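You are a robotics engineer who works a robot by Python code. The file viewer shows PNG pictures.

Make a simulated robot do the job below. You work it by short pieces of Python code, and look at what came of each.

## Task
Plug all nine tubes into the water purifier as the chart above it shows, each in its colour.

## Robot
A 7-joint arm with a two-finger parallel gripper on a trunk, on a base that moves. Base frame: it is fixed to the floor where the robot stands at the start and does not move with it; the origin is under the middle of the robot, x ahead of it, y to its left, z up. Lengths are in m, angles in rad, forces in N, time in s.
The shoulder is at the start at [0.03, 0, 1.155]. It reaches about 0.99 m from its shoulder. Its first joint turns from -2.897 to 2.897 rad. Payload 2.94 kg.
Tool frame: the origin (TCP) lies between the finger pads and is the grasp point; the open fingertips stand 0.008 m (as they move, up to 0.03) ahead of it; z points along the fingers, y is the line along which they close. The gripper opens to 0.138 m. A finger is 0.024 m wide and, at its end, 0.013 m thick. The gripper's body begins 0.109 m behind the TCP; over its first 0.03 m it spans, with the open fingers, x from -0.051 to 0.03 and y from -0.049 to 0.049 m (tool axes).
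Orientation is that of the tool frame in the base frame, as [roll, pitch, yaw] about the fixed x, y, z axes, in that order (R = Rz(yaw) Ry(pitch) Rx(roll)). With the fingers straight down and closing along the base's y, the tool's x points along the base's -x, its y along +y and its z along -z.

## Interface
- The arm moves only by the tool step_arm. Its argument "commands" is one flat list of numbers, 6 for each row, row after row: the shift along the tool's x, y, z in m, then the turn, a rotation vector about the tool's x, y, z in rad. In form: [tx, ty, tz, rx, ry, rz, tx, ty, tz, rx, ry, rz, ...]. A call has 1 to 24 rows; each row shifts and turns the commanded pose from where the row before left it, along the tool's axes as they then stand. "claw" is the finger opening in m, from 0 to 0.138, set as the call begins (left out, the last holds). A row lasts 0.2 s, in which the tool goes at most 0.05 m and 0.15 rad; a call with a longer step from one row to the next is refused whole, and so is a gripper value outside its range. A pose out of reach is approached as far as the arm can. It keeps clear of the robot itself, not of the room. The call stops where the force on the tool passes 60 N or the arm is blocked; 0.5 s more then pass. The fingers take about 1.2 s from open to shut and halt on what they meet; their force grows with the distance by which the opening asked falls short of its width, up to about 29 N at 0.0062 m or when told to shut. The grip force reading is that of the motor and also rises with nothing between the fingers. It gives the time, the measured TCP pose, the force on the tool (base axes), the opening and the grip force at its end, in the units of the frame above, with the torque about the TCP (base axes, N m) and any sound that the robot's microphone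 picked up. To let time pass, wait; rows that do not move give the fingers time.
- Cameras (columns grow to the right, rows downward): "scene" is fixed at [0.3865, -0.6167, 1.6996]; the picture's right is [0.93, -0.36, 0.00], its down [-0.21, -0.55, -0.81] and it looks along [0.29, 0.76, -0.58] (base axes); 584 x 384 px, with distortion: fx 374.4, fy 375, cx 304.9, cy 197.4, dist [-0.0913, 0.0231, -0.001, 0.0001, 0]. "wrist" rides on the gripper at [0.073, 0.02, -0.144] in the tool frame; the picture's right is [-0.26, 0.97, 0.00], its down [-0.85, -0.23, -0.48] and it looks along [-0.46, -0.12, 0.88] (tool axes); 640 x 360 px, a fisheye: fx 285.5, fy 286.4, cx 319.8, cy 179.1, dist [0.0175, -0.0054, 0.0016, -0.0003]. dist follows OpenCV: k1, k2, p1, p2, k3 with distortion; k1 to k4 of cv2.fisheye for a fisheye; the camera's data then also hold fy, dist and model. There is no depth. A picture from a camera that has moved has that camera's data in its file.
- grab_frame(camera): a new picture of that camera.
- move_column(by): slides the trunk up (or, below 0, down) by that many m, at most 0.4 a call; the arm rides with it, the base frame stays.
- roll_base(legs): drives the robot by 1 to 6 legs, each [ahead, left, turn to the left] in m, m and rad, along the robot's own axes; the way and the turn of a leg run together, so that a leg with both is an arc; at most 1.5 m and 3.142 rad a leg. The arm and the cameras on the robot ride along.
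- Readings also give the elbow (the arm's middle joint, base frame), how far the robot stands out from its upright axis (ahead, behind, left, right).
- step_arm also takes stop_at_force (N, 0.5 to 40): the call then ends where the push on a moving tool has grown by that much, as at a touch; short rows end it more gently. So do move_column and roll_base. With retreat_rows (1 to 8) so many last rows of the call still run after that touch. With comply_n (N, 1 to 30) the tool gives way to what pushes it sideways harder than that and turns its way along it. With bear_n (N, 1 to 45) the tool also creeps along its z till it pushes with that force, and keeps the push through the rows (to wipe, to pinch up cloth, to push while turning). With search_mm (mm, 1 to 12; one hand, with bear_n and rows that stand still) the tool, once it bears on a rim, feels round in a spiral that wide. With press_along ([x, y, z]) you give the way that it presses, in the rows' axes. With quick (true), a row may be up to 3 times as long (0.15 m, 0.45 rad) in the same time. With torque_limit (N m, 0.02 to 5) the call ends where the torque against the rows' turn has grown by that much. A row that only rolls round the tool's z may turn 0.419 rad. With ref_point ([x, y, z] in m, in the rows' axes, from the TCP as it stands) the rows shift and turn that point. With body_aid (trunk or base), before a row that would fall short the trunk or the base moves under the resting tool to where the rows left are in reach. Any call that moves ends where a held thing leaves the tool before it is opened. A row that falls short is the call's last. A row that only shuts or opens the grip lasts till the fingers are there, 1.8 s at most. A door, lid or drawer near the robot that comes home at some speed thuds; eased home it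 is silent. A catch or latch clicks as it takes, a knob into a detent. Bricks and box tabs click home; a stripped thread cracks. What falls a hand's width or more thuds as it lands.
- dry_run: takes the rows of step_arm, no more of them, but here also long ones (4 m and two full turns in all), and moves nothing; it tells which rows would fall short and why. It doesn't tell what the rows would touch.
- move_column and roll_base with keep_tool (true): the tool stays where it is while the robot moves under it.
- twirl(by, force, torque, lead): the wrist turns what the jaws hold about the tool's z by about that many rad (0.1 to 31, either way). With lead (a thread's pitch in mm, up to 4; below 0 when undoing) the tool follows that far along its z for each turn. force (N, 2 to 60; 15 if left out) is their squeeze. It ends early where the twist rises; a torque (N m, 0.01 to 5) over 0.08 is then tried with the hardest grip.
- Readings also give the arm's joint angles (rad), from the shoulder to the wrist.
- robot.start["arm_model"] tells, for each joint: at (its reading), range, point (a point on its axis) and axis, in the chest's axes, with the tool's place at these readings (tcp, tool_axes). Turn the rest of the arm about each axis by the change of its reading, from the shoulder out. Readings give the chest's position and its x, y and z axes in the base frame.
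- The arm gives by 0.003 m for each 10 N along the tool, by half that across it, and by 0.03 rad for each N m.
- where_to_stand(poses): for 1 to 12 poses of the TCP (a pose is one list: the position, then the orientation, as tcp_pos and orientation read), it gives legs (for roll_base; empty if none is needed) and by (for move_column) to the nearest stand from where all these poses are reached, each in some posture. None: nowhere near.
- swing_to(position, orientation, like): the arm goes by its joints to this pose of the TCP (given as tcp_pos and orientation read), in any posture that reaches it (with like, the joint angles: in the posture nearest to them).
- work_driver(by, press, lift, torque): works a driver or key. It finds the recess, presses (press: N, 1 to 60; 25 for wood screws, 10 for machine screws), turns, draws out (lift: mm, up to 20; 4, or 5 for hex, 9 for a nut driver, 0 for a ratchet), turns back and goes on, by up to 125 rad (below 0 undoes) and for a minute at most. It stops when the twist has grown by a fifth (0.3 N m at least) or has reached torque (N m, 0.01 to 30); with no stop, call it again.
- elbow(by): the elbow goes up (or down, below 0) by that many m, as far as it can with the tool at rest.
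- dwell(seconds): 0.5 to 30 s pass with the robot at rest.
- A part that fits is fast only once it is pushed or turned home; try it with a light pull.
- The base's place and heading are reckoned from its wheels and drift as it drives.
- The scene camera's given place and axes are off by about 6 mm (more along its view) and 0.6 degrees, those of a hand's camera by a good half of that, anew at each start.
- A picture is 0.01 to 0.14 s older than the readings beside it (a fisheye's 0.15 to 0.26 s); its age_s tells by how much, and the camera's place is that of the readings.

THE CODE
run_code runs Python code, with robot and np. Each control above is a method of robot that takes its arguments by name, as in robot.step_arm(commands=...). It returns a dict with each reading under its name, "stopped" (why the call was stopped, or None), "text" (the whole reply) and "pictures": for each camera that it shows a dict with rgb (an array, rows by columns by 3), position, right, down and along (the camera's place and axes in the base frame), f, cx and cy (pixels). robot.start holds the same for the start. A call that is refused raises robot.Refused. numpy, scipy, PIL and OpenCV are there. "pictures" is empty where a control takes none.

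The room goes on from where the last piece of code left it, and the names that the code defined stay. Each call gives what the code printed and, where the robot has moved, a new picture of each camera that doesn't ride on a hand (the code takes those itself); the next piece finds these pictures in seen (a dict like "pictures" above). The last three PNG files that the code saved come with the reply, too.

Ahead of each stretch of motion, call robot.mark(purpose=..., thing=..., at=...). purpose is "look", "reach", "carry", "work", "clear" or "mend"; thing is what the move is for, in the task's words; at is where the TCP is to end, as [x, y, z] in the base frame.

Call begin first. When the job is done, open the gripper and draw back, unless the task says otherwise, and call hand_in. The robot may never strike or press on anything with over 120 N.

Request:
begin()

```text
The code runs in /workdir/runs/start0.
t: 0.0
tcp_pos: [0.3703, 0.2253, 1.2616]
orientation: [-3.141, -0.001, 3.14]
contact_force: [-0.3, -0.1, -0.8]
wrist_torque: [0.0, 0.03, -0.03]
opening: 0.1378
grip_force: 0.1
joint angles: [-0.649, 0.061, -0.068, 1.546, 0.003, 1.536, 0.581]
elbow: [0.074, 0.0324, 1.5117]
trunk travel left (down, up): [-0.375, 0.079]
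robot x, y, heading: [-0.0013, -0.002, 0.003]
stands out: [0.42, 0.283, 0.318, 0.283]
chest position: [0.0001, 0.0, 1.1555]
chest axes: [[1.0, 0.0, 0.0], [0.0, 1.0, 0.0], [0.0, 0.0, 1.0]]
at 0 s; pictures: scene
```

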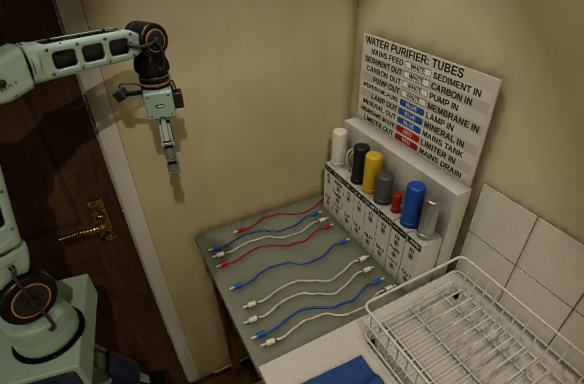

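```python
from PIL import Image
import cv2, json
print(robot.start.keys())
print(robot.start["arm_model"])
s=robot.grab_frame(camera="scene"); w=robot.grab_frame(camera="wrist")
print(s['text']); print(w['text'])
for k,v in w['pictures']['wrist'].items():
    if k!='rgb': print(k,v)
for k,v in s['pictures']['scene'].items():
    if k!='rgb': print(k,v)
S=s['pictures']['scene']['rgb']
Image.fromarray(S[20:300,300:520]).resize((1100,1400),Image.LANCZOS).save('a.png')
Image.fromarray(S[180:380,180:420]).resize((1440,1200),Image.LANCZOS).save('b.png')
Image.fromarray(w['pictures']['wrist']['rgb']).resize((1280,720),Image.LANCZOS).save('c.png')
```

```text
dict_keys(['stopped', 'text', 't', 'tcp_pos', 'orientation', 'contact_force', 'wrist_torque', 'opening', 'grip_force', 'joint angles', 'elbow', 'trunk travel left (down, up)', 'robot x, y, heading', 'stands out', 'chest position', 'chest axes', 'pictures', 'arm_model'])
{'at': [-0.64874, 0.06091, -0.06754, 1.54549, 0.00419, 1.53519, 0.58119], 'range': [[-2.86234, 2.86234], [-1.46608, 2.05949], [-2.56563, 2.56563], [0.03491, 2.56563], [-2.86234, 2.86234], [-2.00713, 2.00713], [-3.00197, 3.00197]], 'point': [[0.03, 0.0, -0.14], [0.03, 0.0, 0.0], [0.0353, 0.004, 0.1078], [0.076, 0.032, 0.3572], [0.1705, 0.0942, 0.3874], [0.3693, 0.2248, 0.379], [0.3693, 0.2248, 0.309]], 'axis': [[0.0, 0.0, -1.0], [-0.6042, 0.7968, 0.0], [0.0486, 0.0368, 0.9981], [-0.5491, 0.8357, -0.0041], [0.8353, 0.5487, -0.0356], [-0.549, 0.8358, 0.0], [0.0001, 0.0, -1.0]], 'slides': [False, False, False, False, False, False, False], 'tcp': [0.3693, 0.2248, 0.107], 'tool_axes': [[-1.0, 0.0001, -0.0001], [0.0001, 1.0, 0.0], [0.0001, 0.0, -1.0]]}
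taken
taken
position [0.2967 0.2449 1.4067]
right [ 0.261   0.9654 -0.0011]
down [ 0.8495 -0.2291  0.4751]
along [ 0.4584 -0.125  -0.8799]
f 285.5
cx 319.8
cy 179.1
fy 286.4
dist [ 0.0175 -0.0054  0.0016 -0.0003]
model fisheye
age_s 0.237
position [ 0.3865 -0.6167  1.6996]
right [ 0.9345 -0.356   0.    ]
down [-0.2076 -0.545  -0.8123]
along [ 0.2892  0.7591 -0.5832]
f 374.4
cx 304.9
cy 197.4
fy 375.0
dist [-0.0913  0.0231 -0.001   0.0001  0.    ]
model radial
age_s 0.035
at 0 s; pictures: a.png, b.png, c.png
```

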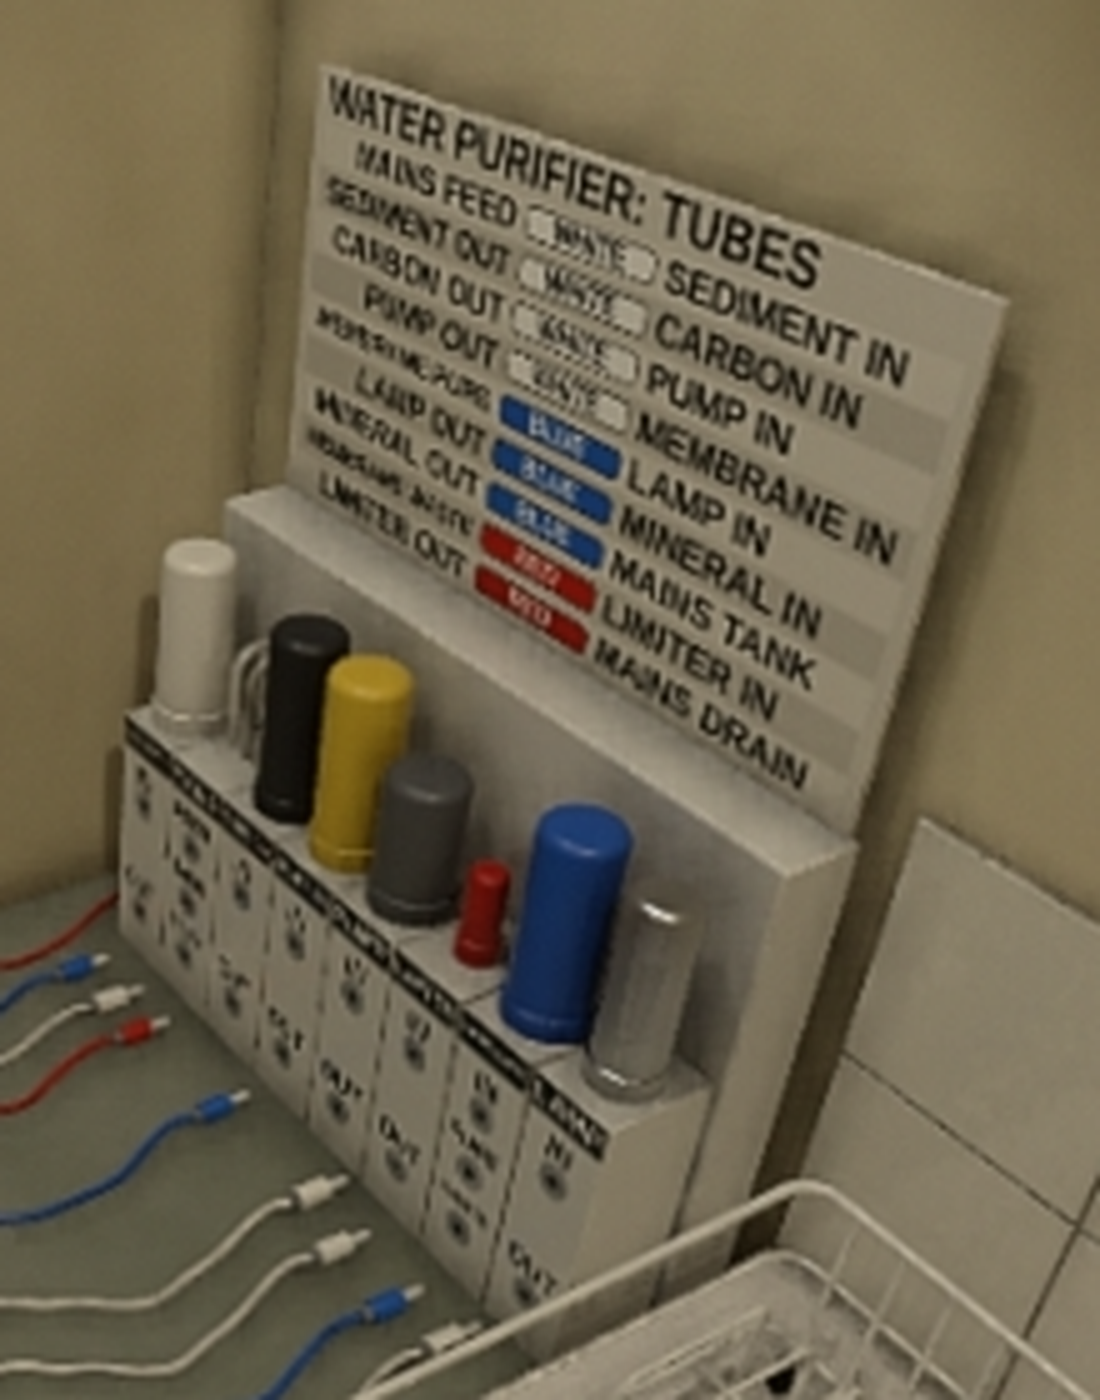

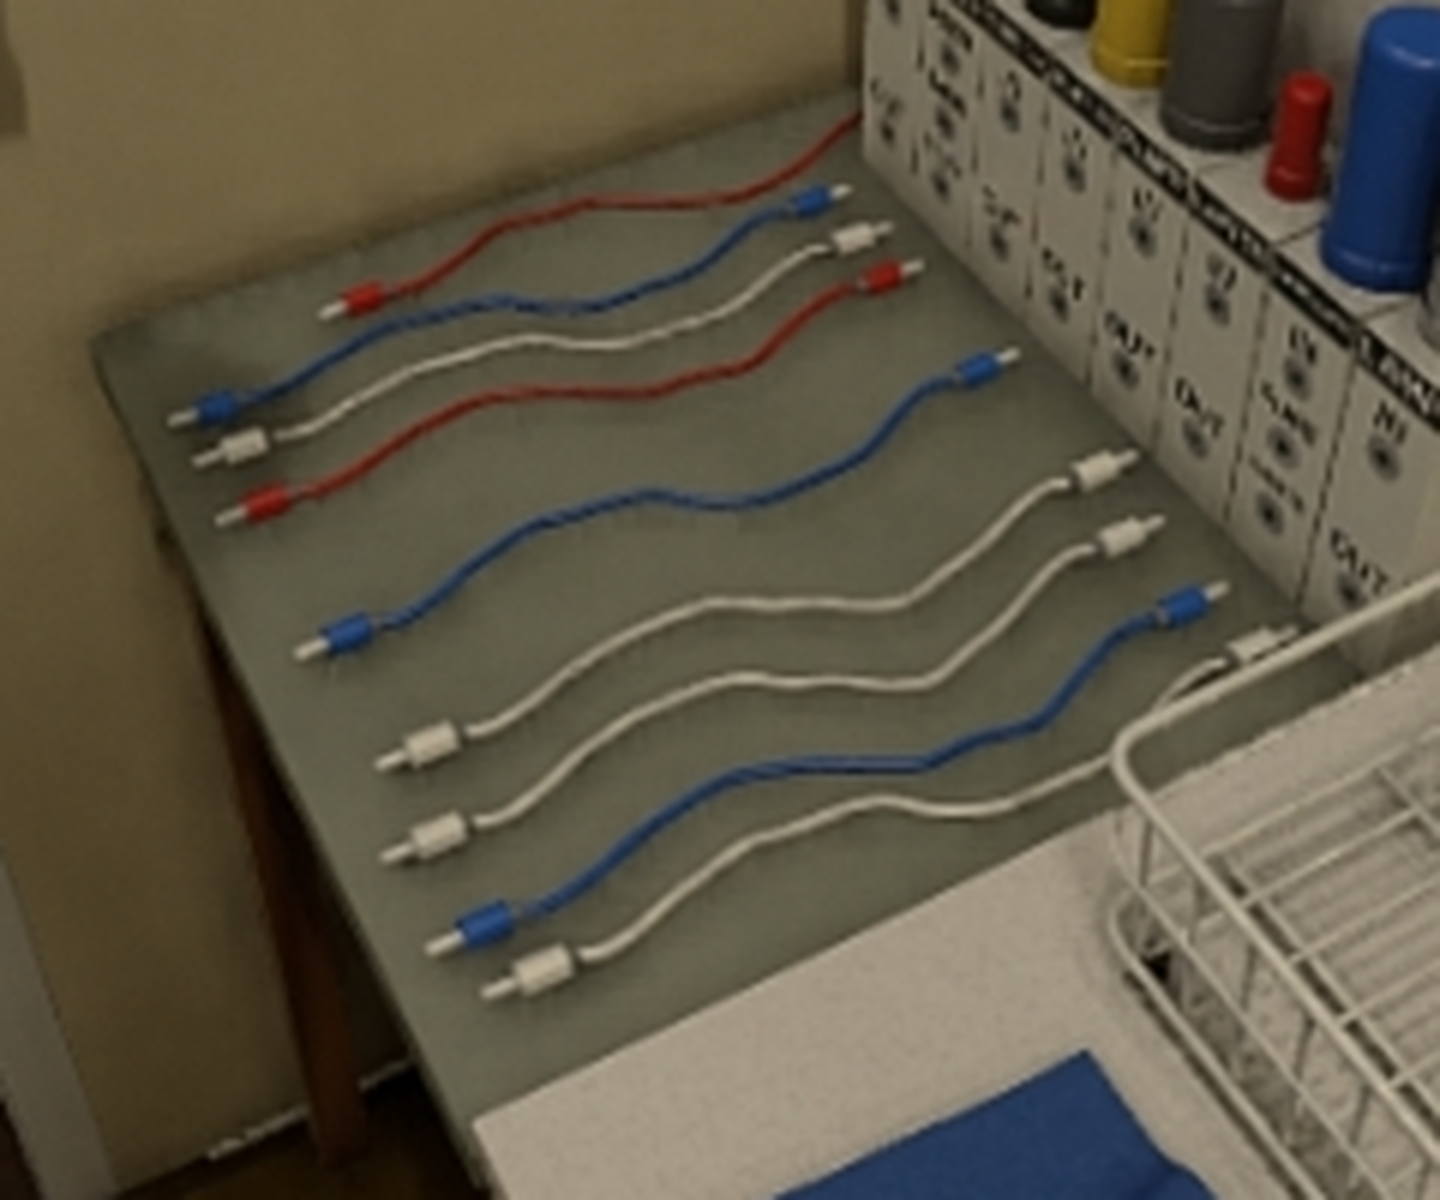

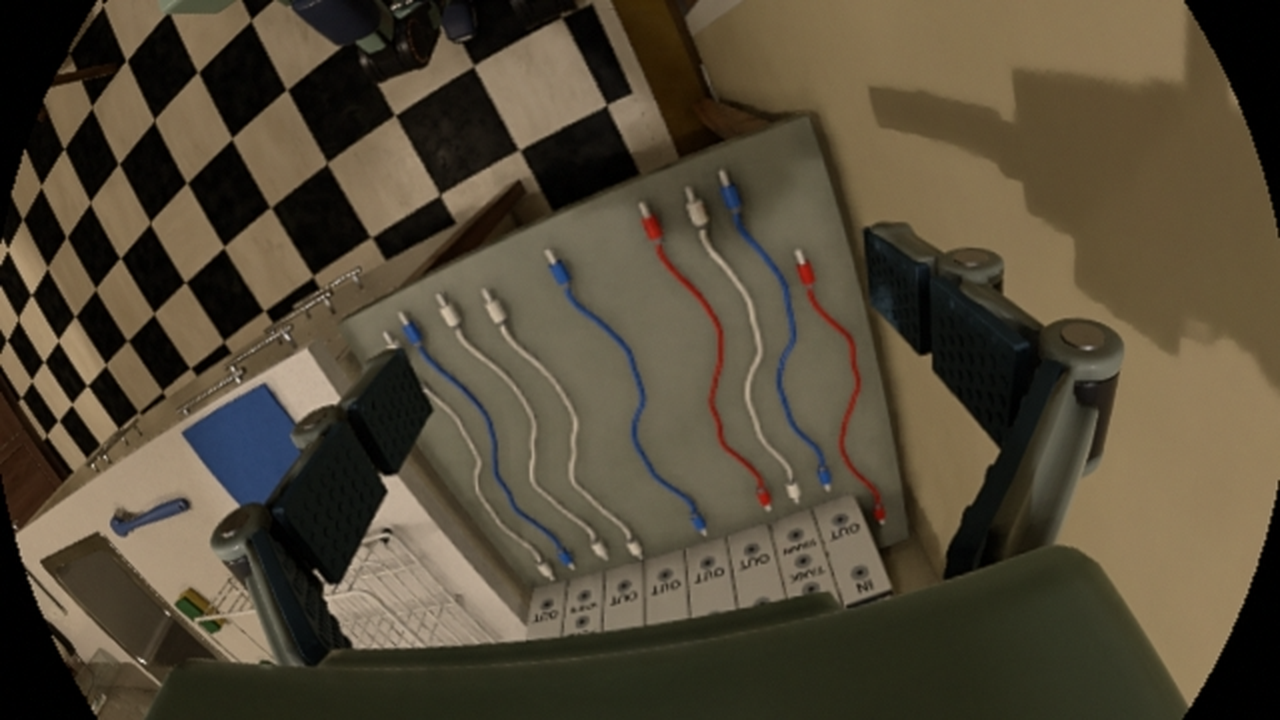

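```python
from scipy.spatial.transform import Rotation as Rot
def ray(c,uv):
    uv=np.array(uv,float).reshape(-1,1,2)
    K=np.array([[c['f'],0,c['cx']],[0,c['fy'],c['cy']],[0,0,1.]])
    if c['model']=='fisheye':
        x=(uv[:,0,0]-c['cx'])/c['f']; y=(uv[:,0,1]-c['cy'])/c['fy']
        td=np.hypot(x,y); k=np.array(c['dist']); t=td.copy()
        for _ in range(20):
            t2=t*t
            t=td/(1+k[0]*t2+k[1]*t2**2+k[2]*t2**3+k[3]*t2**4)
        s_=np.sin(t)/np.maximum(td,1e-9)
        d=np.c_[x*s_,y*s_,np.cos(t)]
    else:
        n=cv2.undistortPointsIter(uv,K,np.array(c['dist'],float),None,None,(cv2.TERM_CRITERIA_COUNT,50,0))[:,0]
        d=np.c_[n,np.ones(len(n))]
    R=np.array([c['right'],c['down'],c['along']],float)
    d=d@R; d/=np.linalg.norm(d,axis=1)[:,None]
    return d
def proj(c,P):
    P=np.array(P,float).reshape(-1,3)
    R=np.array([c['right'],c['down'],c['along']],float)
    q=(P-np.array(c['position']))@R.T
    k=np.array(c['dist'])
    if c['model']=='fisheye':
        r=np.hypot(q[:,0],q[:,1]); t=np.arctan2(r,q[:,2]); t2=t*t
        td=t*(1+k[0]*t2+k[1]*t2**2+k[2]*t2**3+k[3]*t2**4)
        x=q[:,0]/np.maximum(r,1e-9)*td; y=q[:,1]/np.maximum(r,1e-9)*td
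    else:
        a=q[:,0]/q[:,2]; b=q[:,1]/q[:,2]; r2=a*a+b*b
        f=1+k[0]*r2+k[1]*r2*r2+k[4]*r2**3
        x=a*f+2*k[2]*a*b+k[3]*(r2+2*a*a); y=b*f+k[2]*(r2+2*b*b)+2*k[3]*a*b
    return np.c_[x*c['f']+c['cx'],y*c['fy']+c['cy']]
def tri(obs):
    A=np.zeros((3,3)); b=np.zeros(3); L=[]
    for c,uv in obs:
        d=ray(c,uv)[0]; M=np.eye(3)-np.outer(d,d); A+=M; b+=M@np.array(c['position']); L.append((M,np.array(c['position'])))
    p=np.linalg.solve(A,b)
    return p,[float(np.linalg.norm(M@(p-o))) for M,o in L]
def onplane(c,uv,n,d0):
    d=ray(c,uv); o=np.array(c['position']); n=np.array(n,float)
    t=(d0-o@n)/(d@n); return o+t[:,None]*d
def onz(c,uv,z): return onplane(c,uv,[0,0,1],z)
np.set_printoptions(precision=4,suppress=True,linewidth=160)
S0=s['pictures']['scene']; W0=w['pictures']['wrist']
sb=lambda x,y:((x+.5)/6-.5+180,(y+.5)/6-.5+180)
wc=lambda x,y:((x+.5)/2-.5,(y+.5)/2-.5)
sa=lambda x,y:((x+.5)/5-.5+300,(y+.5)/5-.5+20)
pairs={'R1n':((363,298),(805,273)),'B1n':((217,407),(732,197)),'W1n':((246,445),(697,212)),'R2n':((266,503),(652,227)),'B2n':((348,632),(559,273)),'W2n':((431,740),(496,312)),'W3n':((440,833),(450,315)),'B3n':((485,923),(413,334)),
'B1f':((812,201),(824,474)),'W1f':((853,237),(793,490)),'R2f':((882,276),(764,498)),'B2f':((979,368),(698,522)),'W2f':((1097,470),(634,547)),'W3f':((1123,537),(599,548)),'B3f':((1183,605),(566,558)),'W4f':((1255,645),(544,568)),
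'corner':((92,345),(808,115)),
'p1out':((887,133),(843,518)),'p2c':((942,187),(797,535)),'p3':((998,243),(752,549)),'p4':((1060,302),(708,563)),'p5':((1126,368),(666,575)),'p6':((1195,438),(625,585)),'p7':((1268,514),(585,596)),'p8':((1350,595),(547,604)),'p1in':((893,8),(860,572)),'p2b':((946,122),(803,561)),'p7b':((1283,443),(582,622))}
for k,(a,b) in pairs.items():
    print(k,*tri([(S0,sb(*a)),(W0,wc(*b))]))
```

```text
R1n [0.5221 0.3554 0.8797] [0.001607206802326862, 0.0016072068023269667]
B1n [0.4296 0.2985 0.8775] [0.0011014097219157163, 0.0011014097219155655]
W1n [0.4373 0.2631 0.8781] [0.00261409771805611, 0.0026140977180559586]
R2n [0.4398 0.218  0.8784] [0.0017030792774832995, 0.00170307927748333]
B2n [0.4599 0.1183 0.8802] [0.0016361314891708877, 0.0016361314891708068]
W2n [0.4811 0.042  0.881 ] [0.001300919488940981, 0.0013009194889409812]
W3n [ 0.4715 -0.008   0.8801] [0.002005020559784537, 0.0020050205597845986]
B3n [ 0.4788 -0.0584  0.8804] [0.0007593641875209111, 0.000759364187521063]
B1f [0.7915 0.3492 0.8775] [0.0019027939554740743, 0.0019027939554744037]
W1f [0.8004 0.3065 0.8814] [0.000651812003738196, 0.0006518120037380214]
R2f [0.8023 0.2687 0.8812] [0.0004975993708299431, 0.0004975993708296463]
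B2f [0.8206 0.1801 0.8802] [0.000869668020128544, 0.0008696680201284248]
W2f [0.8438 0.0883 0.8802] [0.0008060669360783136, 0.0008060669360783439]
W3f [0.8342 0.0423 0.8799] [0.0006763740015785282, 0.0006763740015786358]
B3f [ 0.8407 -0.0076  0.8809] [0.0004820979229415617, 0.0004820979229418086]
W4f [ 0.8565 -0.0448  0.8821] [0.002170037020968793, 0.0021700370209688695]
corner [0.3716 0.3897 0.8626] [0.002383648681483275, 0.0023836486814831936]
p1out [0.8458 0.3627 0.906 ] [1.637089345891295e-05, 1.6370893458848237e-05]
p2c [0.8531 0.3004 0.9085] [0.00016985851761698348, 0.00016985851761723003]
p3 [0.8595 0.2407 0.9099] [0.0004419977250813391, 0.0004419977250815865]
p4 [0.8674 0.1814 0.9115] [0.0007418369905692052, 0.0007418369905689817]
p5 [0.8763 0.1232 0.9105] [0.000518369415905077, 0.000518369415905062]
p6 [0.8839 0.0649 0.9098] [0.0008636349798612969, 0.000863634979861083]
p7 [0.8907 0.0053 0.9116] [0.00021123902952065388, 0.0002112390295206584]
p8 [ 0.8988 -0.0541  0.911 ] [0.0004305004671095973, 0.00043050046710925514]
p1in [0.8443 0.3587 0.9977] [4.3434181432902716e-05, 4.343418143335148e-05]
p2b [0.8519 0.2989 0.955 ] [0.0007795461737068431, 0.0007795461737067485]
p7b [0.8906 0.0051 0.9577] [0.001094168084212661, 0.0010941680842126791]
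at 0 s; pictures: none, as the robot has not moved
```

```python
def stack(cam,n=8):
    fs=[robot.grab_frame(camera=cam)['pictures'][cam] for _ in range(n)]
    c=dict(fs[-1]); c['rgb']=np.mean([f['rgb'].astype(float) for f in fs],0).round().astype(np.uint8); return c
def crop(c,x0,y0,x1,y1,k,name,gain=1.0,marks=None,rot=False):
    im=np.clip(c['rgb'][y0:y1,x0:x1].astype(float)*gain,0,255).astype(np.uint8)
    im=cv2.resize(im,None,fx=k,fy=k,interpolation=cv2.INTER_CUBIC)
    if marks is not None:
        for u,v in marks:
            cv2.drawMarker(im,(int(round((u-x0+.5)*k-.5)),int(round((v-y0+.5)*k-.5))),(0,255,0),cv2.MARKER_CROSS,10,1)
    if rot: im=im[::-1,::-1]
    Image.fromarray(im).save(name)
    return lambda x,y:((x+.5)/k-.5+x0,(y+.5)/k-.5+y0)
S0=stack('scene'); W0=stack('wrist')
f1=crop(S0,0,0,584,384,3,'a.png',1.4)
f2=crop(W0,60,130,340,350,5,'b.png',1.5)
# rectified panel
yaw=np.radians(7.3)
def rect(c,O,eu,ev,ur,vr,res):
    us=np.arange(ur[0],ur[1],res); vs=np.arange(vr[0],vr[1],res)
    U,V=np.meshgrid(us,vs); P=np.array(O)+U[...,None]*np.array(eu)+V[...,None]*np.array(ev)
    uv=proj(c,P.reshape(-1,3)).reshape(len(vs),len(us),2).astype(np.float32)
    return cv2.remap(c['rgb'],uv[...,0],uv[...,1],cv2.INTER_CUBIC)
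im=rect(S0,[0.8452,0.361,0.91],[np.sin(yaw),-np.cos(yaw),0],[0,0,-1],(-0.06,0.48),(-0.28,0.05),0.0004)
Image.fromarray(np.clip(im*1.7,0,255).astype(np.uint8)).save('c.png')
```

```text
at 0 s; pictures: a.png, b.png, c.png
```

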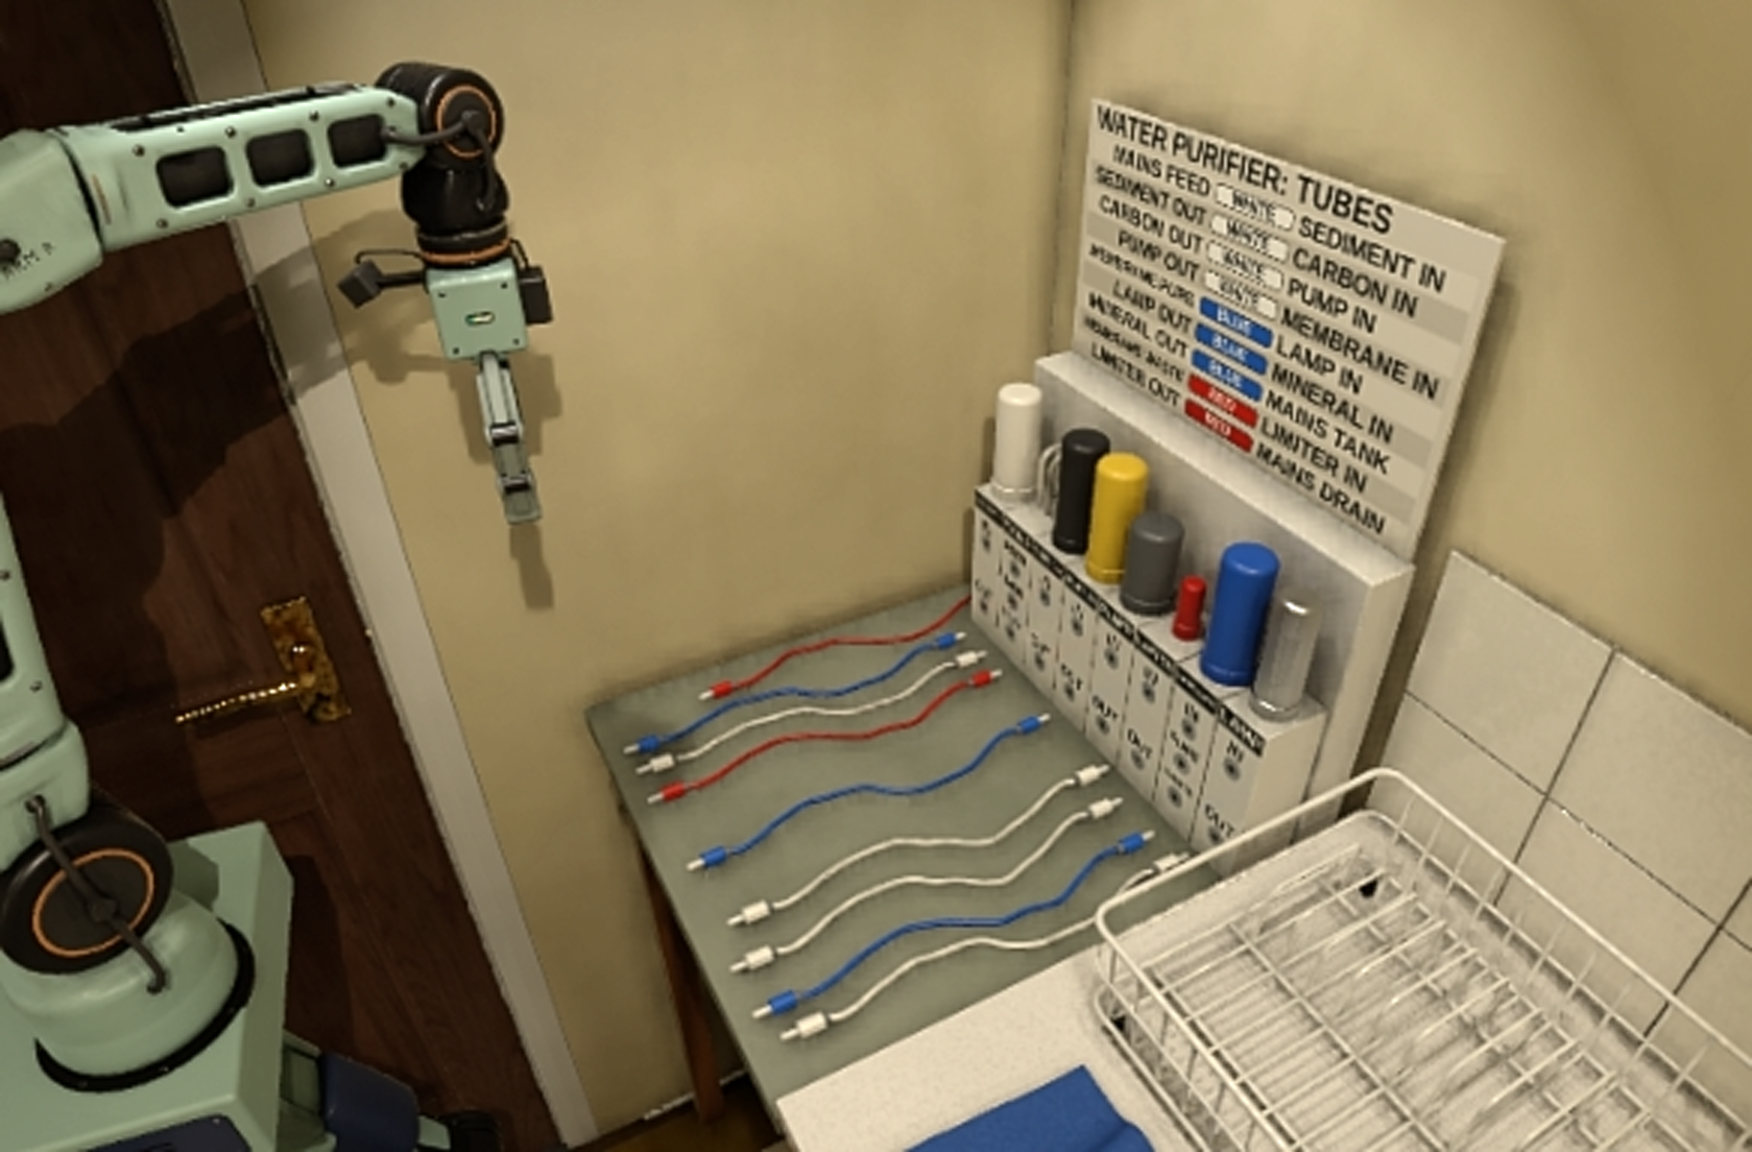

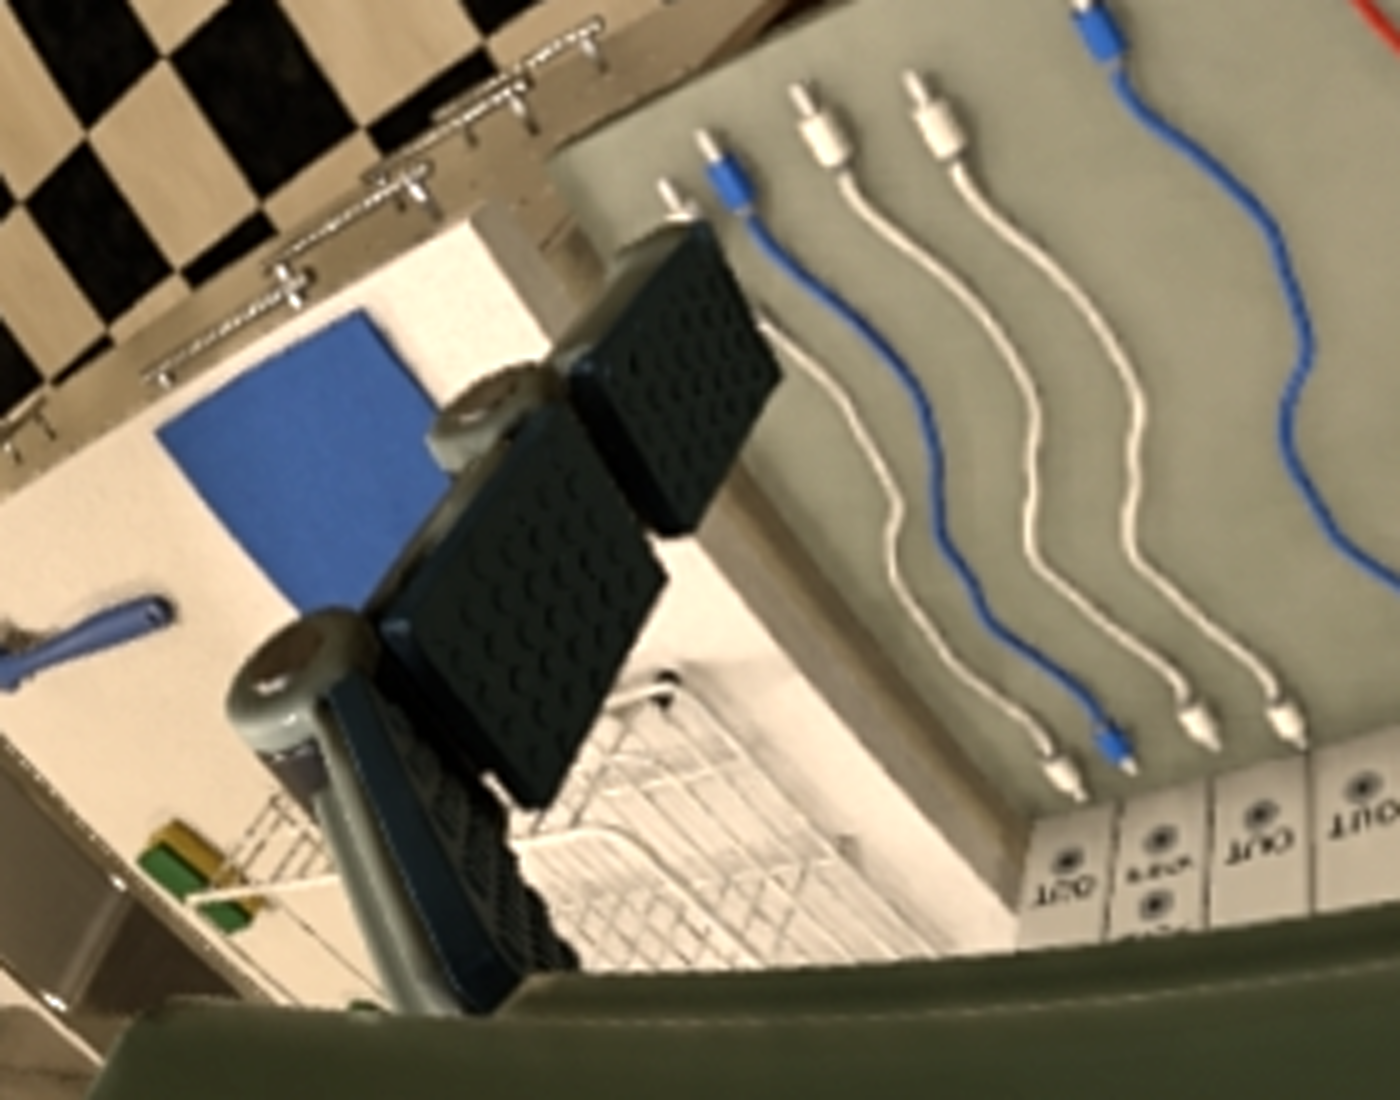

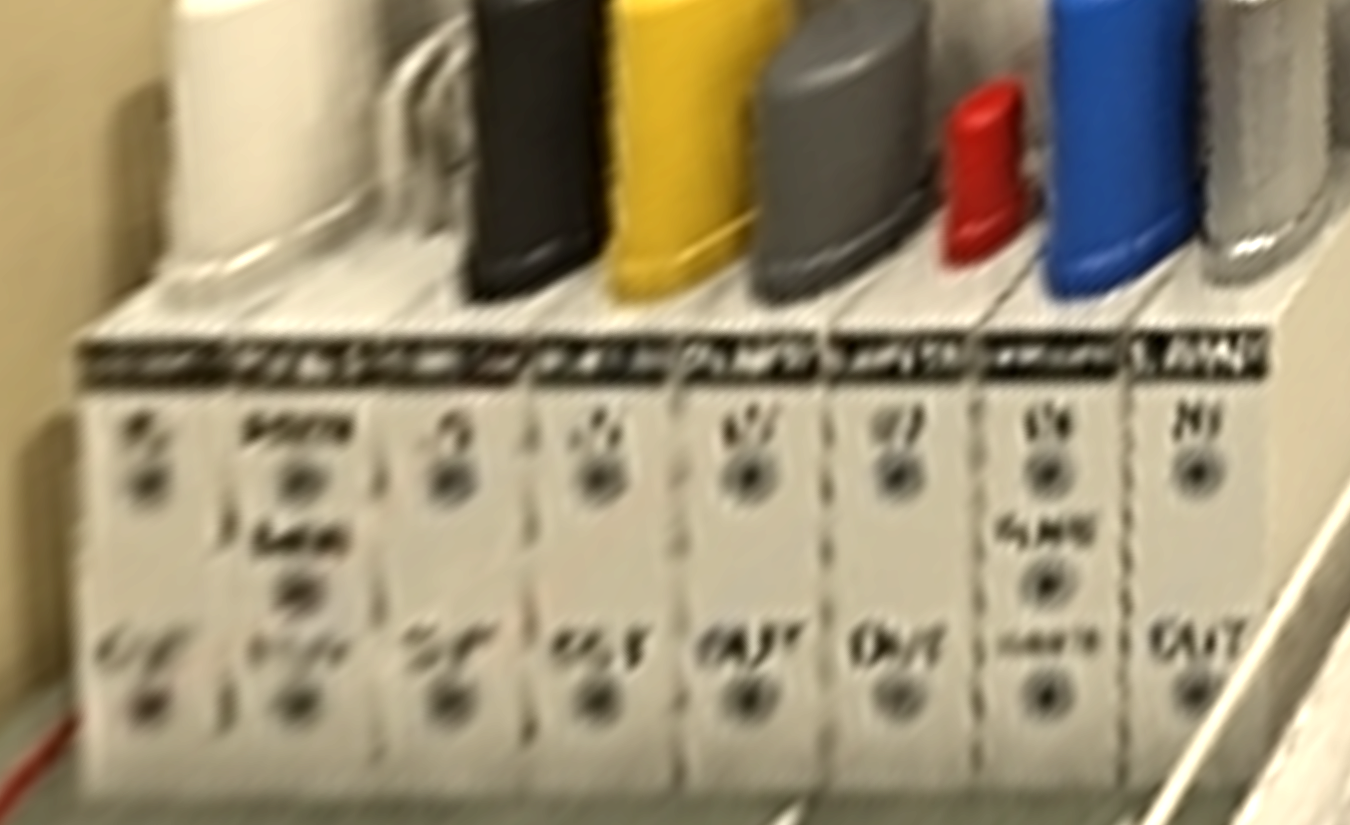

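```python
# panel frame: a = into the panel, b = to the left, origin at port 1B
def mkframe(O,yaw):
    global PO,PA,PB,PYAW
    PO=np.array([O[0],O[1],0.]); PYAW=yaw; PA=np.array([np.cos(yaw),np.sin(yaw),0]); PB=np.array([-np.sin(yaw),np.cos(yaw),0])
mkframe([0.8452,0.361],np.radians(7.3))
def topan(p):
    p=np.array(p,float); return np.stack([(p-PO)@PA,(p-PO)@PB,p[...,2]],-1)
def frompan(q):
    q=np.array(q,float); return PO+q[...,0:1]*PA+q[...,1:2]*PB+q[...,2:3]*np.array([0,0,1.])
for k,(a,b) in {'counter corner':((778,1100),(471,220)),'cloth corner':((1082,1066),(361,310)),'rack foot':((1119,1024),(665,692)),'rack rim corner':((1101,915),(605,833))}.items():
    p,e=tri([(S0,f1(*a)),(W0,f2(*b))]); print(k,p,topan(p),e)
for k,(a,b) in pairs.items():
    print(k,topan(tri([(S0,sb(*a)),(W0,wc(*b))])[0]))
print('R1f',topan(onz(W0,wc(880,513),0.88)))
print('wall line',topan(onz(S0,[f1(620,690),f1(800,640),f1(950,588)],0.872)))
print('wall floor',topan(onz(S0,[f1(598,1140),f1(690,1105)],0.0)))
print('table L edge',topan(onz(W0,[wc(808,115),wc(866,300),wc(906,540)],0.872)))
print('table F edge',topan(onz(W0,[wc(808,115),wc(600,195),wc(345,320)],0.872)))
for z in (0.99,1.0,1.02,1.04): print('rack rim',z,topan(onz(S0,[f1(1101,915),f1(1130,893),f1(1250,838),f1(1385,772)],z)).tolist())
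print('counter edge',topan(onz(W0,[f2(471,220),f2(700,540),f2(1015,915)],0.93)))
```

```text
counter corner [ 0.4468 -0.1664  0.9192] [-0.4622 -0.4725  0.9192] [0.0022485726466820845, 0.0022485726466821045]
cloth corner [ 0.5579 -0.2544  0.9536] [-0.3632 -0.5739  0.9536] [0.09572795375127667, 0.09572795375127661]
rack foot [ 0.7104 -0.2061  0.931 ] [-0.2057 -0.5454  0.931 ] [0.0009230193535223556, 0.0009230193535221704]
rack rim corner [ 0.6926 -0.1839  1.0446] [-0.2206 -0.5211  1.0446] [0.0019823545923000675, 0.0019823545922998302]
R1n [-0.3212  0.0355  0.8797]
B1n [-0.4202 -0.0092  0.8775]
W1n [-0.4171 -0.0453  0.8781]
R2n [-0.4202 -0.0903  0.8784]
B2n [-0.413  -0.1918  0.8802]
W2n [-0.4016 -0.2702  0.881 ]
W3n [-0.4176 -0.3185  0.8801]
B3n [-0.4167 -0.3694  0.8804]
B1f [-0.0547 -0.0049  0.8775]
W1f [-0.0514 -0.0484  0.8814]
R2f [-0.0543 -0.0861  0.8812]
B2f [-0.0474 -0.1763  0.8802]
W2f [-0.036  -0.2703  0.8802]
W3f [-0.0514 -0.3147  0.8799]
B3f [-0.0513 -0.365   0.8809]
W4f [-0.0404 -0.404   0.8821]
corner [-0.4661  0.0887  0.8626]
p1out [0.0008 0.0016 0.906 ]
p2c [ 0.0002 -0.0611  0.9085]
p3 [-0.0011 -0.1212  0.9099]
p4 [-0.0008 -0.181   0.9115]
p5 [ 0.0006 -0.2398  0.9105]
p6 [ 0.0008 -0.2986  0.9098]
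p7 [-0.0001 -0.3586  0.9116]
p8 [ 0.0005 -0.4185  0.911 ]
p1in [-0.0012 -0.0022  0.9977]
p2b [-0.0012 -0.0625  0.955 ]
p7b [-0.0002 -0.3587  0.9577]
R1f [[0.046  0.0553 0.88  ]]
wall line [[-0.4201  0.0972  0.872 ]
 [-0.2024  0.0856  0.872 ]
 [ 0.0085  0.0942  0.872 ]]
wall floor [[-0.5988  0.1117  0.    ]
 [-0.4489  0.1024  0.    ]]
table L edge [[-0.47    0.0862  0.872 ]
 [-0.266   0.0925  0.872 ]
 [ 0.1339  0.0889  0.872 ]]
table F edge [[-0.47    0.0862  0.872 ]
 [-0.4685 -0.1244  0.872 ]
 [-0.4638 -0.4436  0.872 ]]
rack rim 0.99 [[-0.18826679609022426, -0.4874737850488854, 0.99], [-0.1552710126398472, -0.4808258322775925, 0.99], [-0.03151840567926096, -0.4827864790063452, 0.99], [0.12943349510525248, -0.4826105752868421, 0.99]]
rack rim 1.0 [[-0.19377618521868206, -0.4934492201602996, 1.0], [-0.16124539307961244, -0.4868949533074296, 1.0], [-0.03923676310550573, -0.48882796972715253, 1.0], [0.11944693163638491, -0.48865454492139665, 1.0]]
rack rim 1.02 [[-0.20479496347559767, -0.5054000903831278, 1.02], [-0.1731941539591429, -0.4990331953671039, 1.02], [-0.05467347795799519, -0.5009109511687673, 1.02], [0.0994738046986498, -0.5007424841905057, 1.02]]
rack rim 1.04 [[-0.21581374173251305, -0.5173509606059562, 1.04], [-0.1851429148386733, -0.5111714374267781, 1.04], [-0.07011019281048461, -0.5129939326103818, 1.04], [0.07950067776091467, -0.5128304234596148, 1.04]]
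counter edge [[-0.4665 -0.4628  0.93  ]
 [-0.2853 -0.4603  0.93  ]
 [ 0.0155 -0.4596  0.93  ]]
at 0 s; pictures: none, as the robot has not moved
```

```python
from scipy.optimize import least_squares
from scipy.interpolate import PchipInterpolator
AM=robot.start['arm_model']; q0=np.array(AM['at']); QR=np.array(AM['range'])
def fk(q):
    R=np.eye(3); t=np.zeros(3); pts=[]
    for i in range(7):
        p=np.array(AM['point'][i]); ax=np.array(AM['axis'][i]); ax=ax/np.linalg.norm(ax)
        pts.append(R@p+t)
        Ri=Rot.from_rotvec(ax*(q[i]-q0[i])).as_matrix()
        t=R@(p-Ri@p)+t; R=R@Ri
    return R@np.array(AM['tcp'])+t, R@np.array(AM['tool_axes']).T, np.array(pts)
def toolR(psi,th,roll=0.):
    # psi: heading of the plug (rad, base), th: tilt of the fingers from straight down toward psi
    z=np.array([np.sin(th)*np.cos(psi),np.sin(th)*np.sin(psi),-np.cos(th)]); y=np.array([-np.sin(psi),np.cos(psi),0.]); x=np.cross(y,z)
    R=np.c_[x,y,z]
    if roll: R=Rot.from_rotvec(roll*np.array([np.cos(psi),np.sin(psi),0])).as_matrix()@R
    return R
def ik(p,R,qs,chest,wt=0.01):
    def f(q):
        a,B,_=fk(q); return np.r_[(a+chest-p)*10,Rot.from_matrix(B@R.T).as_rotvec()*2,wt*(q-qs),0.02*q[2]]
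    r=least_squares(f,np.clip(qs,QR[:,0]+1e-3,QR[:,1]-1e-3),bounds=(QR[:,0],QR[:,1]))
    return r.x,np.linalg.norm(r.fun[:6])
TH=np.radians(35)
for dx in (0,0.08):
    ch=np.array([dx,0,1.1555]); print('dx',dx)
    for nm,pq,psi in [('1B',(-0.03,0,0.935),0),('1T',(-0.03,0,1.025),0),('4B',(-0.03,-0.18,0.935),0),('8B',(-0.03,-0.42,0.935),0),('8T',(-0.03,-0.42,1.025),0),('nL',(-0.38,-0.0,0.9),np.pi),('nM',(-0.38,-0.25,0.9),np.pi),('nR',(-0.38,-0.42,0.9),np.pi),('hang',(-0.38,-0.25,1.3),0),('hangL',(-0.38,0,1.3),0)]:
        for j7 in ([0] if psi==0 else [2.8,-2.8]):
            q,e=ik(frompan(pq),toolR(PYAW+psi,TH),np.array([0,0.9,0,1.2,0,0.8,j7]),ch); print(nm,q.round(2),round(e,3))
rpy=lambda R:Rot.from_matrix(R).as_euler('xyz')
print(robot.where_to_stand(poses=[list(frompan(pq))+list(rpy(toolR(PYAW+psi,TH))) for pq,psi in [((-0.03,0,0.935),0),((-0.03,0,1.025),0),((-0.03,-0.42,0.935),0),((-0.38,-0.25,0.9),np.pi)]])['text'])
```

```text
dx 0
1B [-0.5   1.47 -0.05  0.2  -0.21  0.9   0.46] 0.013
1T [-0.49  1.35 -0.04  0.19 -0.2   1.01  0.42] 0.05
4B [-0.25  1.14 -0.03  0.87 -0.08  0.53  0.18] 0.0
8B [ 0.14  1.21  0.07  0.72  0.15  0.62 -0.36] 0.0
8T [ 0.13  1.12  0.05  0.65  0.14  0.79 -0.32] 0.0
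nL [-0.96  1.51 -1.36  0.95  1.36  2.01  3.  ] 0.146
nL [-0.48  1.23  0.07  0.8   0.16  1.69 -2.77] 0.0
nM [-0.3   1.07 -0.3   1.16  0.23  1.56  3.  ] 0.0
nM [ 0.01  1.07  0.28  1.16 -0.2   1.55 -3.  ] 0.0
nR [ 0.11  1.12 -0.04  1.02 -0.11  1.59  2.91] 0.0
nR [ 0.51  1.28  0.87  1.02 -0.83  1.79 -3.  ] 0.001
hang [-0.11 -0.19  0.03  1.83 -0.    0.88  0.01] 0.0
hangL [-0.7   0.06  0.11  1.58 -0.44  1.05  0.81] 0.0
dx 0.08
1B [-0.62  1.04 -0.14  1.07 -0.29  0.49  0.67] 0.0
1T [-0.59  0.93 -0.09  1.02 -0.29  0.65  0.61] 0.0
4B [-0.32  0.9  -0.09  1.36 -0.09  0.28  0.25] 0.0
8B [ 0.22  0.94  0.15  1.29  0.14  0.34 -0.42] 0.0
8T [ 0.18  0.81  0.09  1.25  0.18  0.5  -0.4 ] 0.0
nL [-1.13  1.33 -1.11  1.27  1.1   1.83  3.  ] 0.001
nL [-0.52  1.    0.09  1.27  0.18  1.43 -2.75] 0.0
nM [-0.35  0.88 -0.28  1.56  0.2   1.35  3.  ] 0.0
nM [-0.    0.87  0.22  1.56 -0.13  1.33 -3.  ] 0.0
nR [ 0.11  0.91 -0.05  1.47 -0.12  1.36  2.92] 0.0
nR [ 0.55  1.02  0.63  1.47 -0.6   1.5  -3.  ] 0.0
hang [-0.13 -0.41  0.04  2.01 -0.01  0.93  0.04] 0.0
hangL [-0.76 -0.08  0.19  1.73 -0.47  1.1   0.96] 0.0
legs: [[0.15, 0.075, 0.0]]
by: 0.0
at 0 s; pictures: scene
```

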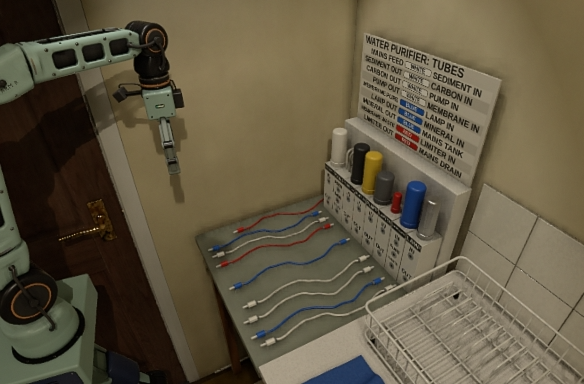

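```python
ST={'r':robot.start}; LOG=[]
def pose(r=None):
    r=r or ST['r']; return np.array(r['tcp_pos'],float),Rot.from_euler('xyz',r['orientation']).as_matrix()
def brief(r):
    p,R=pose(r); z=R[:,2]
    print('t',r['t'],'stop',r['stopped'],'| pan',topan(p),'head %.1f tilt %.1f'%(np.degrees(np.arctan2(-R[0,1],R[1,1])-PYAW),np.degrees(np.arccos(-z[2]))),'| F',r['contact_force'],'open',r['opening'],'grip',r['grip_force'],'| q',np.round(r['joint angles'],2))
    extra=[l for l in r['text'].split('\n') if not l.startswith(('t:','tcp_pos','orientation','contact_force','wrist_torque','opening','grip_force','joint angles','elbow','trunk travel','robot x','stands out','chest'))]
    if extra: print('   ',' / '.join(extra))
def rows_of(poses,p,R):
    out=[]
    for p2,R2 in poses:
        out.append(np.r_[R.T@(p2-p),Rot.from_matrix(R.T@R2).as_rotvec()]); p,R=p2,R2
    return np.array(out)
def state6():
    # measured pose as (a,b,z,heading,tilt,roll) in the panel frame
    p,R=pose(); g=ST.get('w',np.array([0,0,0,-PYAW,0,0.]))
    r=least_squares(lambda x:np.r_[Rot.from_matrix(toolR(PYAW+x[0],x[1],x[2]).T@R).as_rotvec(),1e-4*(x-g[3:])],g[3:])
    return np.r_[topan(p),r.x]
def path(wps,v=0.035,w=0.11,ramp=2.0):
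    W=np.array([state6()]+[np.r_[x,0.] if len(x)==5 else np.array(x,float) for x in wps])
    d=np.maximum(np.linalg.norm(np.diff(W[:,:3],axis=0),axis=1)/v,np.linalg.norm(np.diff(W[:,3:],axis=0),axis=1)/w)+1e-6
    sp=PchipInterpolator(np.r_[0,np.cumsum(d)],W); u=np.linspace(0,d.sum(),600); D=sp(u)
    dd=np.maximum(np.linalg.norm(np.diff(D[:,:3],axis=0),axis=1)/v,np.linalg.norm(np.diff(D[:,3:],axis=0),axis=1)/w)+1e-9
    L=np.r_[0,np.cumsum(dd)]; n=int(np.ceil(L[-1]+ramp*0.8))
    vel=np.minimum(1,np.minimum(np.arange(1,n+1),np.arange(n,0,-1))/(ramp+1)); S=np.cumsum(vel)/vel.sum()*L[-1]
    X=sp(np.interp(S,L,u)); return X
def toposes(X): return [(frompan(x[:3]),toolR(PYAW+x[3],x[4],x[5])) for x in X]
def go(wps,claw=None,v=0.035,w=0.11,dry=False,ramp=2.0,quiet=False,**kw):
    X=path(wps,v,w,ramp); P=toposes(X); rows=rows_of(P,*pose())
    if dry:
        k=int(np.ceil(len(P)/24)); PP=P[::-1][::k][::-1]
        print(len(rows),'rows;',robot.dry_run(commands=rows_of(PP,*pose()).ravel().tolist())['text']); return X
    nc=int(np.ceil(len(rows)/24)); 
    for ch in np.array_split(np.arange(len(rows)),nc):
        a=dict(kw)
        if claw is not None: a['claw']=claw
        rr=rows[ch]
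        if ch[0]>0:
            rr=rows_of([P[i] for i in ch],*pose())
            if np.linalg.norm(rr[0,:3])>0.0495 or np.linalg.norm(rr[0,3:])>0.149: rr=rows[ch]
        r=robot.step_arm(commands=rr.ravel().tolist(),**a); ST['r']=r; ST['w']=X[ch[-1]]; LOG.append(r['text'])
        if r['stopped']: break
    if not quiet: brief(r)
    return r
VIEWS=[]
def wshot(name=None,n=4):
    c=stack('wrist',n); c['tcp'],c['R']=pose(); c['open']=ST['r']['opening']; VIEWS.append(c)
    if name: Image.fromarray(cv2.resize(np.clip(c['rgb']*1.4,0,255).astype(np.uint8),None,fx=2.5,fy=2.5,interpolation=cv2.INTER_CUBIC)[::-1,::-1]).save(name)
    return c
W0['tcp'],W0['R']=pose(robot.start)
robot.mark(purpose='reach',thing='blue tube',at=frompan([-0.07,-0.176,0.90]).tolist())
r=robot.roll_base(legs=[[0.07,0,0]]); ST['r']=r; print(r['text'])
if not r['stopped']:
    go([(-0.17,-0.18,1.03,0,TH)])
    c1=wshot('a.png')
```

```text
t: 1.3
tcp_pos: [0.4374, 0.2254, 1.2607]
orientation: [-3.141, -0.001, 3.14]
contact_force: [-0.1, -0.4, 0.5]
wrist_torque: [0.01, 0.0, -0.01]
opening: 0.1378
grip_force: 0.0
joint angles: [-0.649, 0.061, -0.068, 1.546, 0.003, 1.536, 0.581]
elbow: [0.1438, 0.032, 1.5146]
trunk travel left (down, up): [-0.375, 0.079]
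robot x, y, heading: [0.0679, 0.0011, 0.002]
stands out: [0.421, 0.283, 0.318, 0.283]
chest position: [0.0699, -0.0009, 1.1553]
chest axes: [[1.0, 0.0008, -0.0003], [-0.0008, 1.0, 0.0], [0.0003, 0.0, 1.0]]
t 4.1 stop None | pan [-0.1699 -0.182   1.0317] head 0.3 tilt 35.0 | F [-0.1, 0.1, 0.7] open 0.1378 grip 0.1 | q [-0.42  0.45 -0.14  1.86 -0.16  0.24  0.32]
    joints allow a turn about the tool's z of: [3.84, -4.189]
at 4 s; pictures: scene, a.png
```

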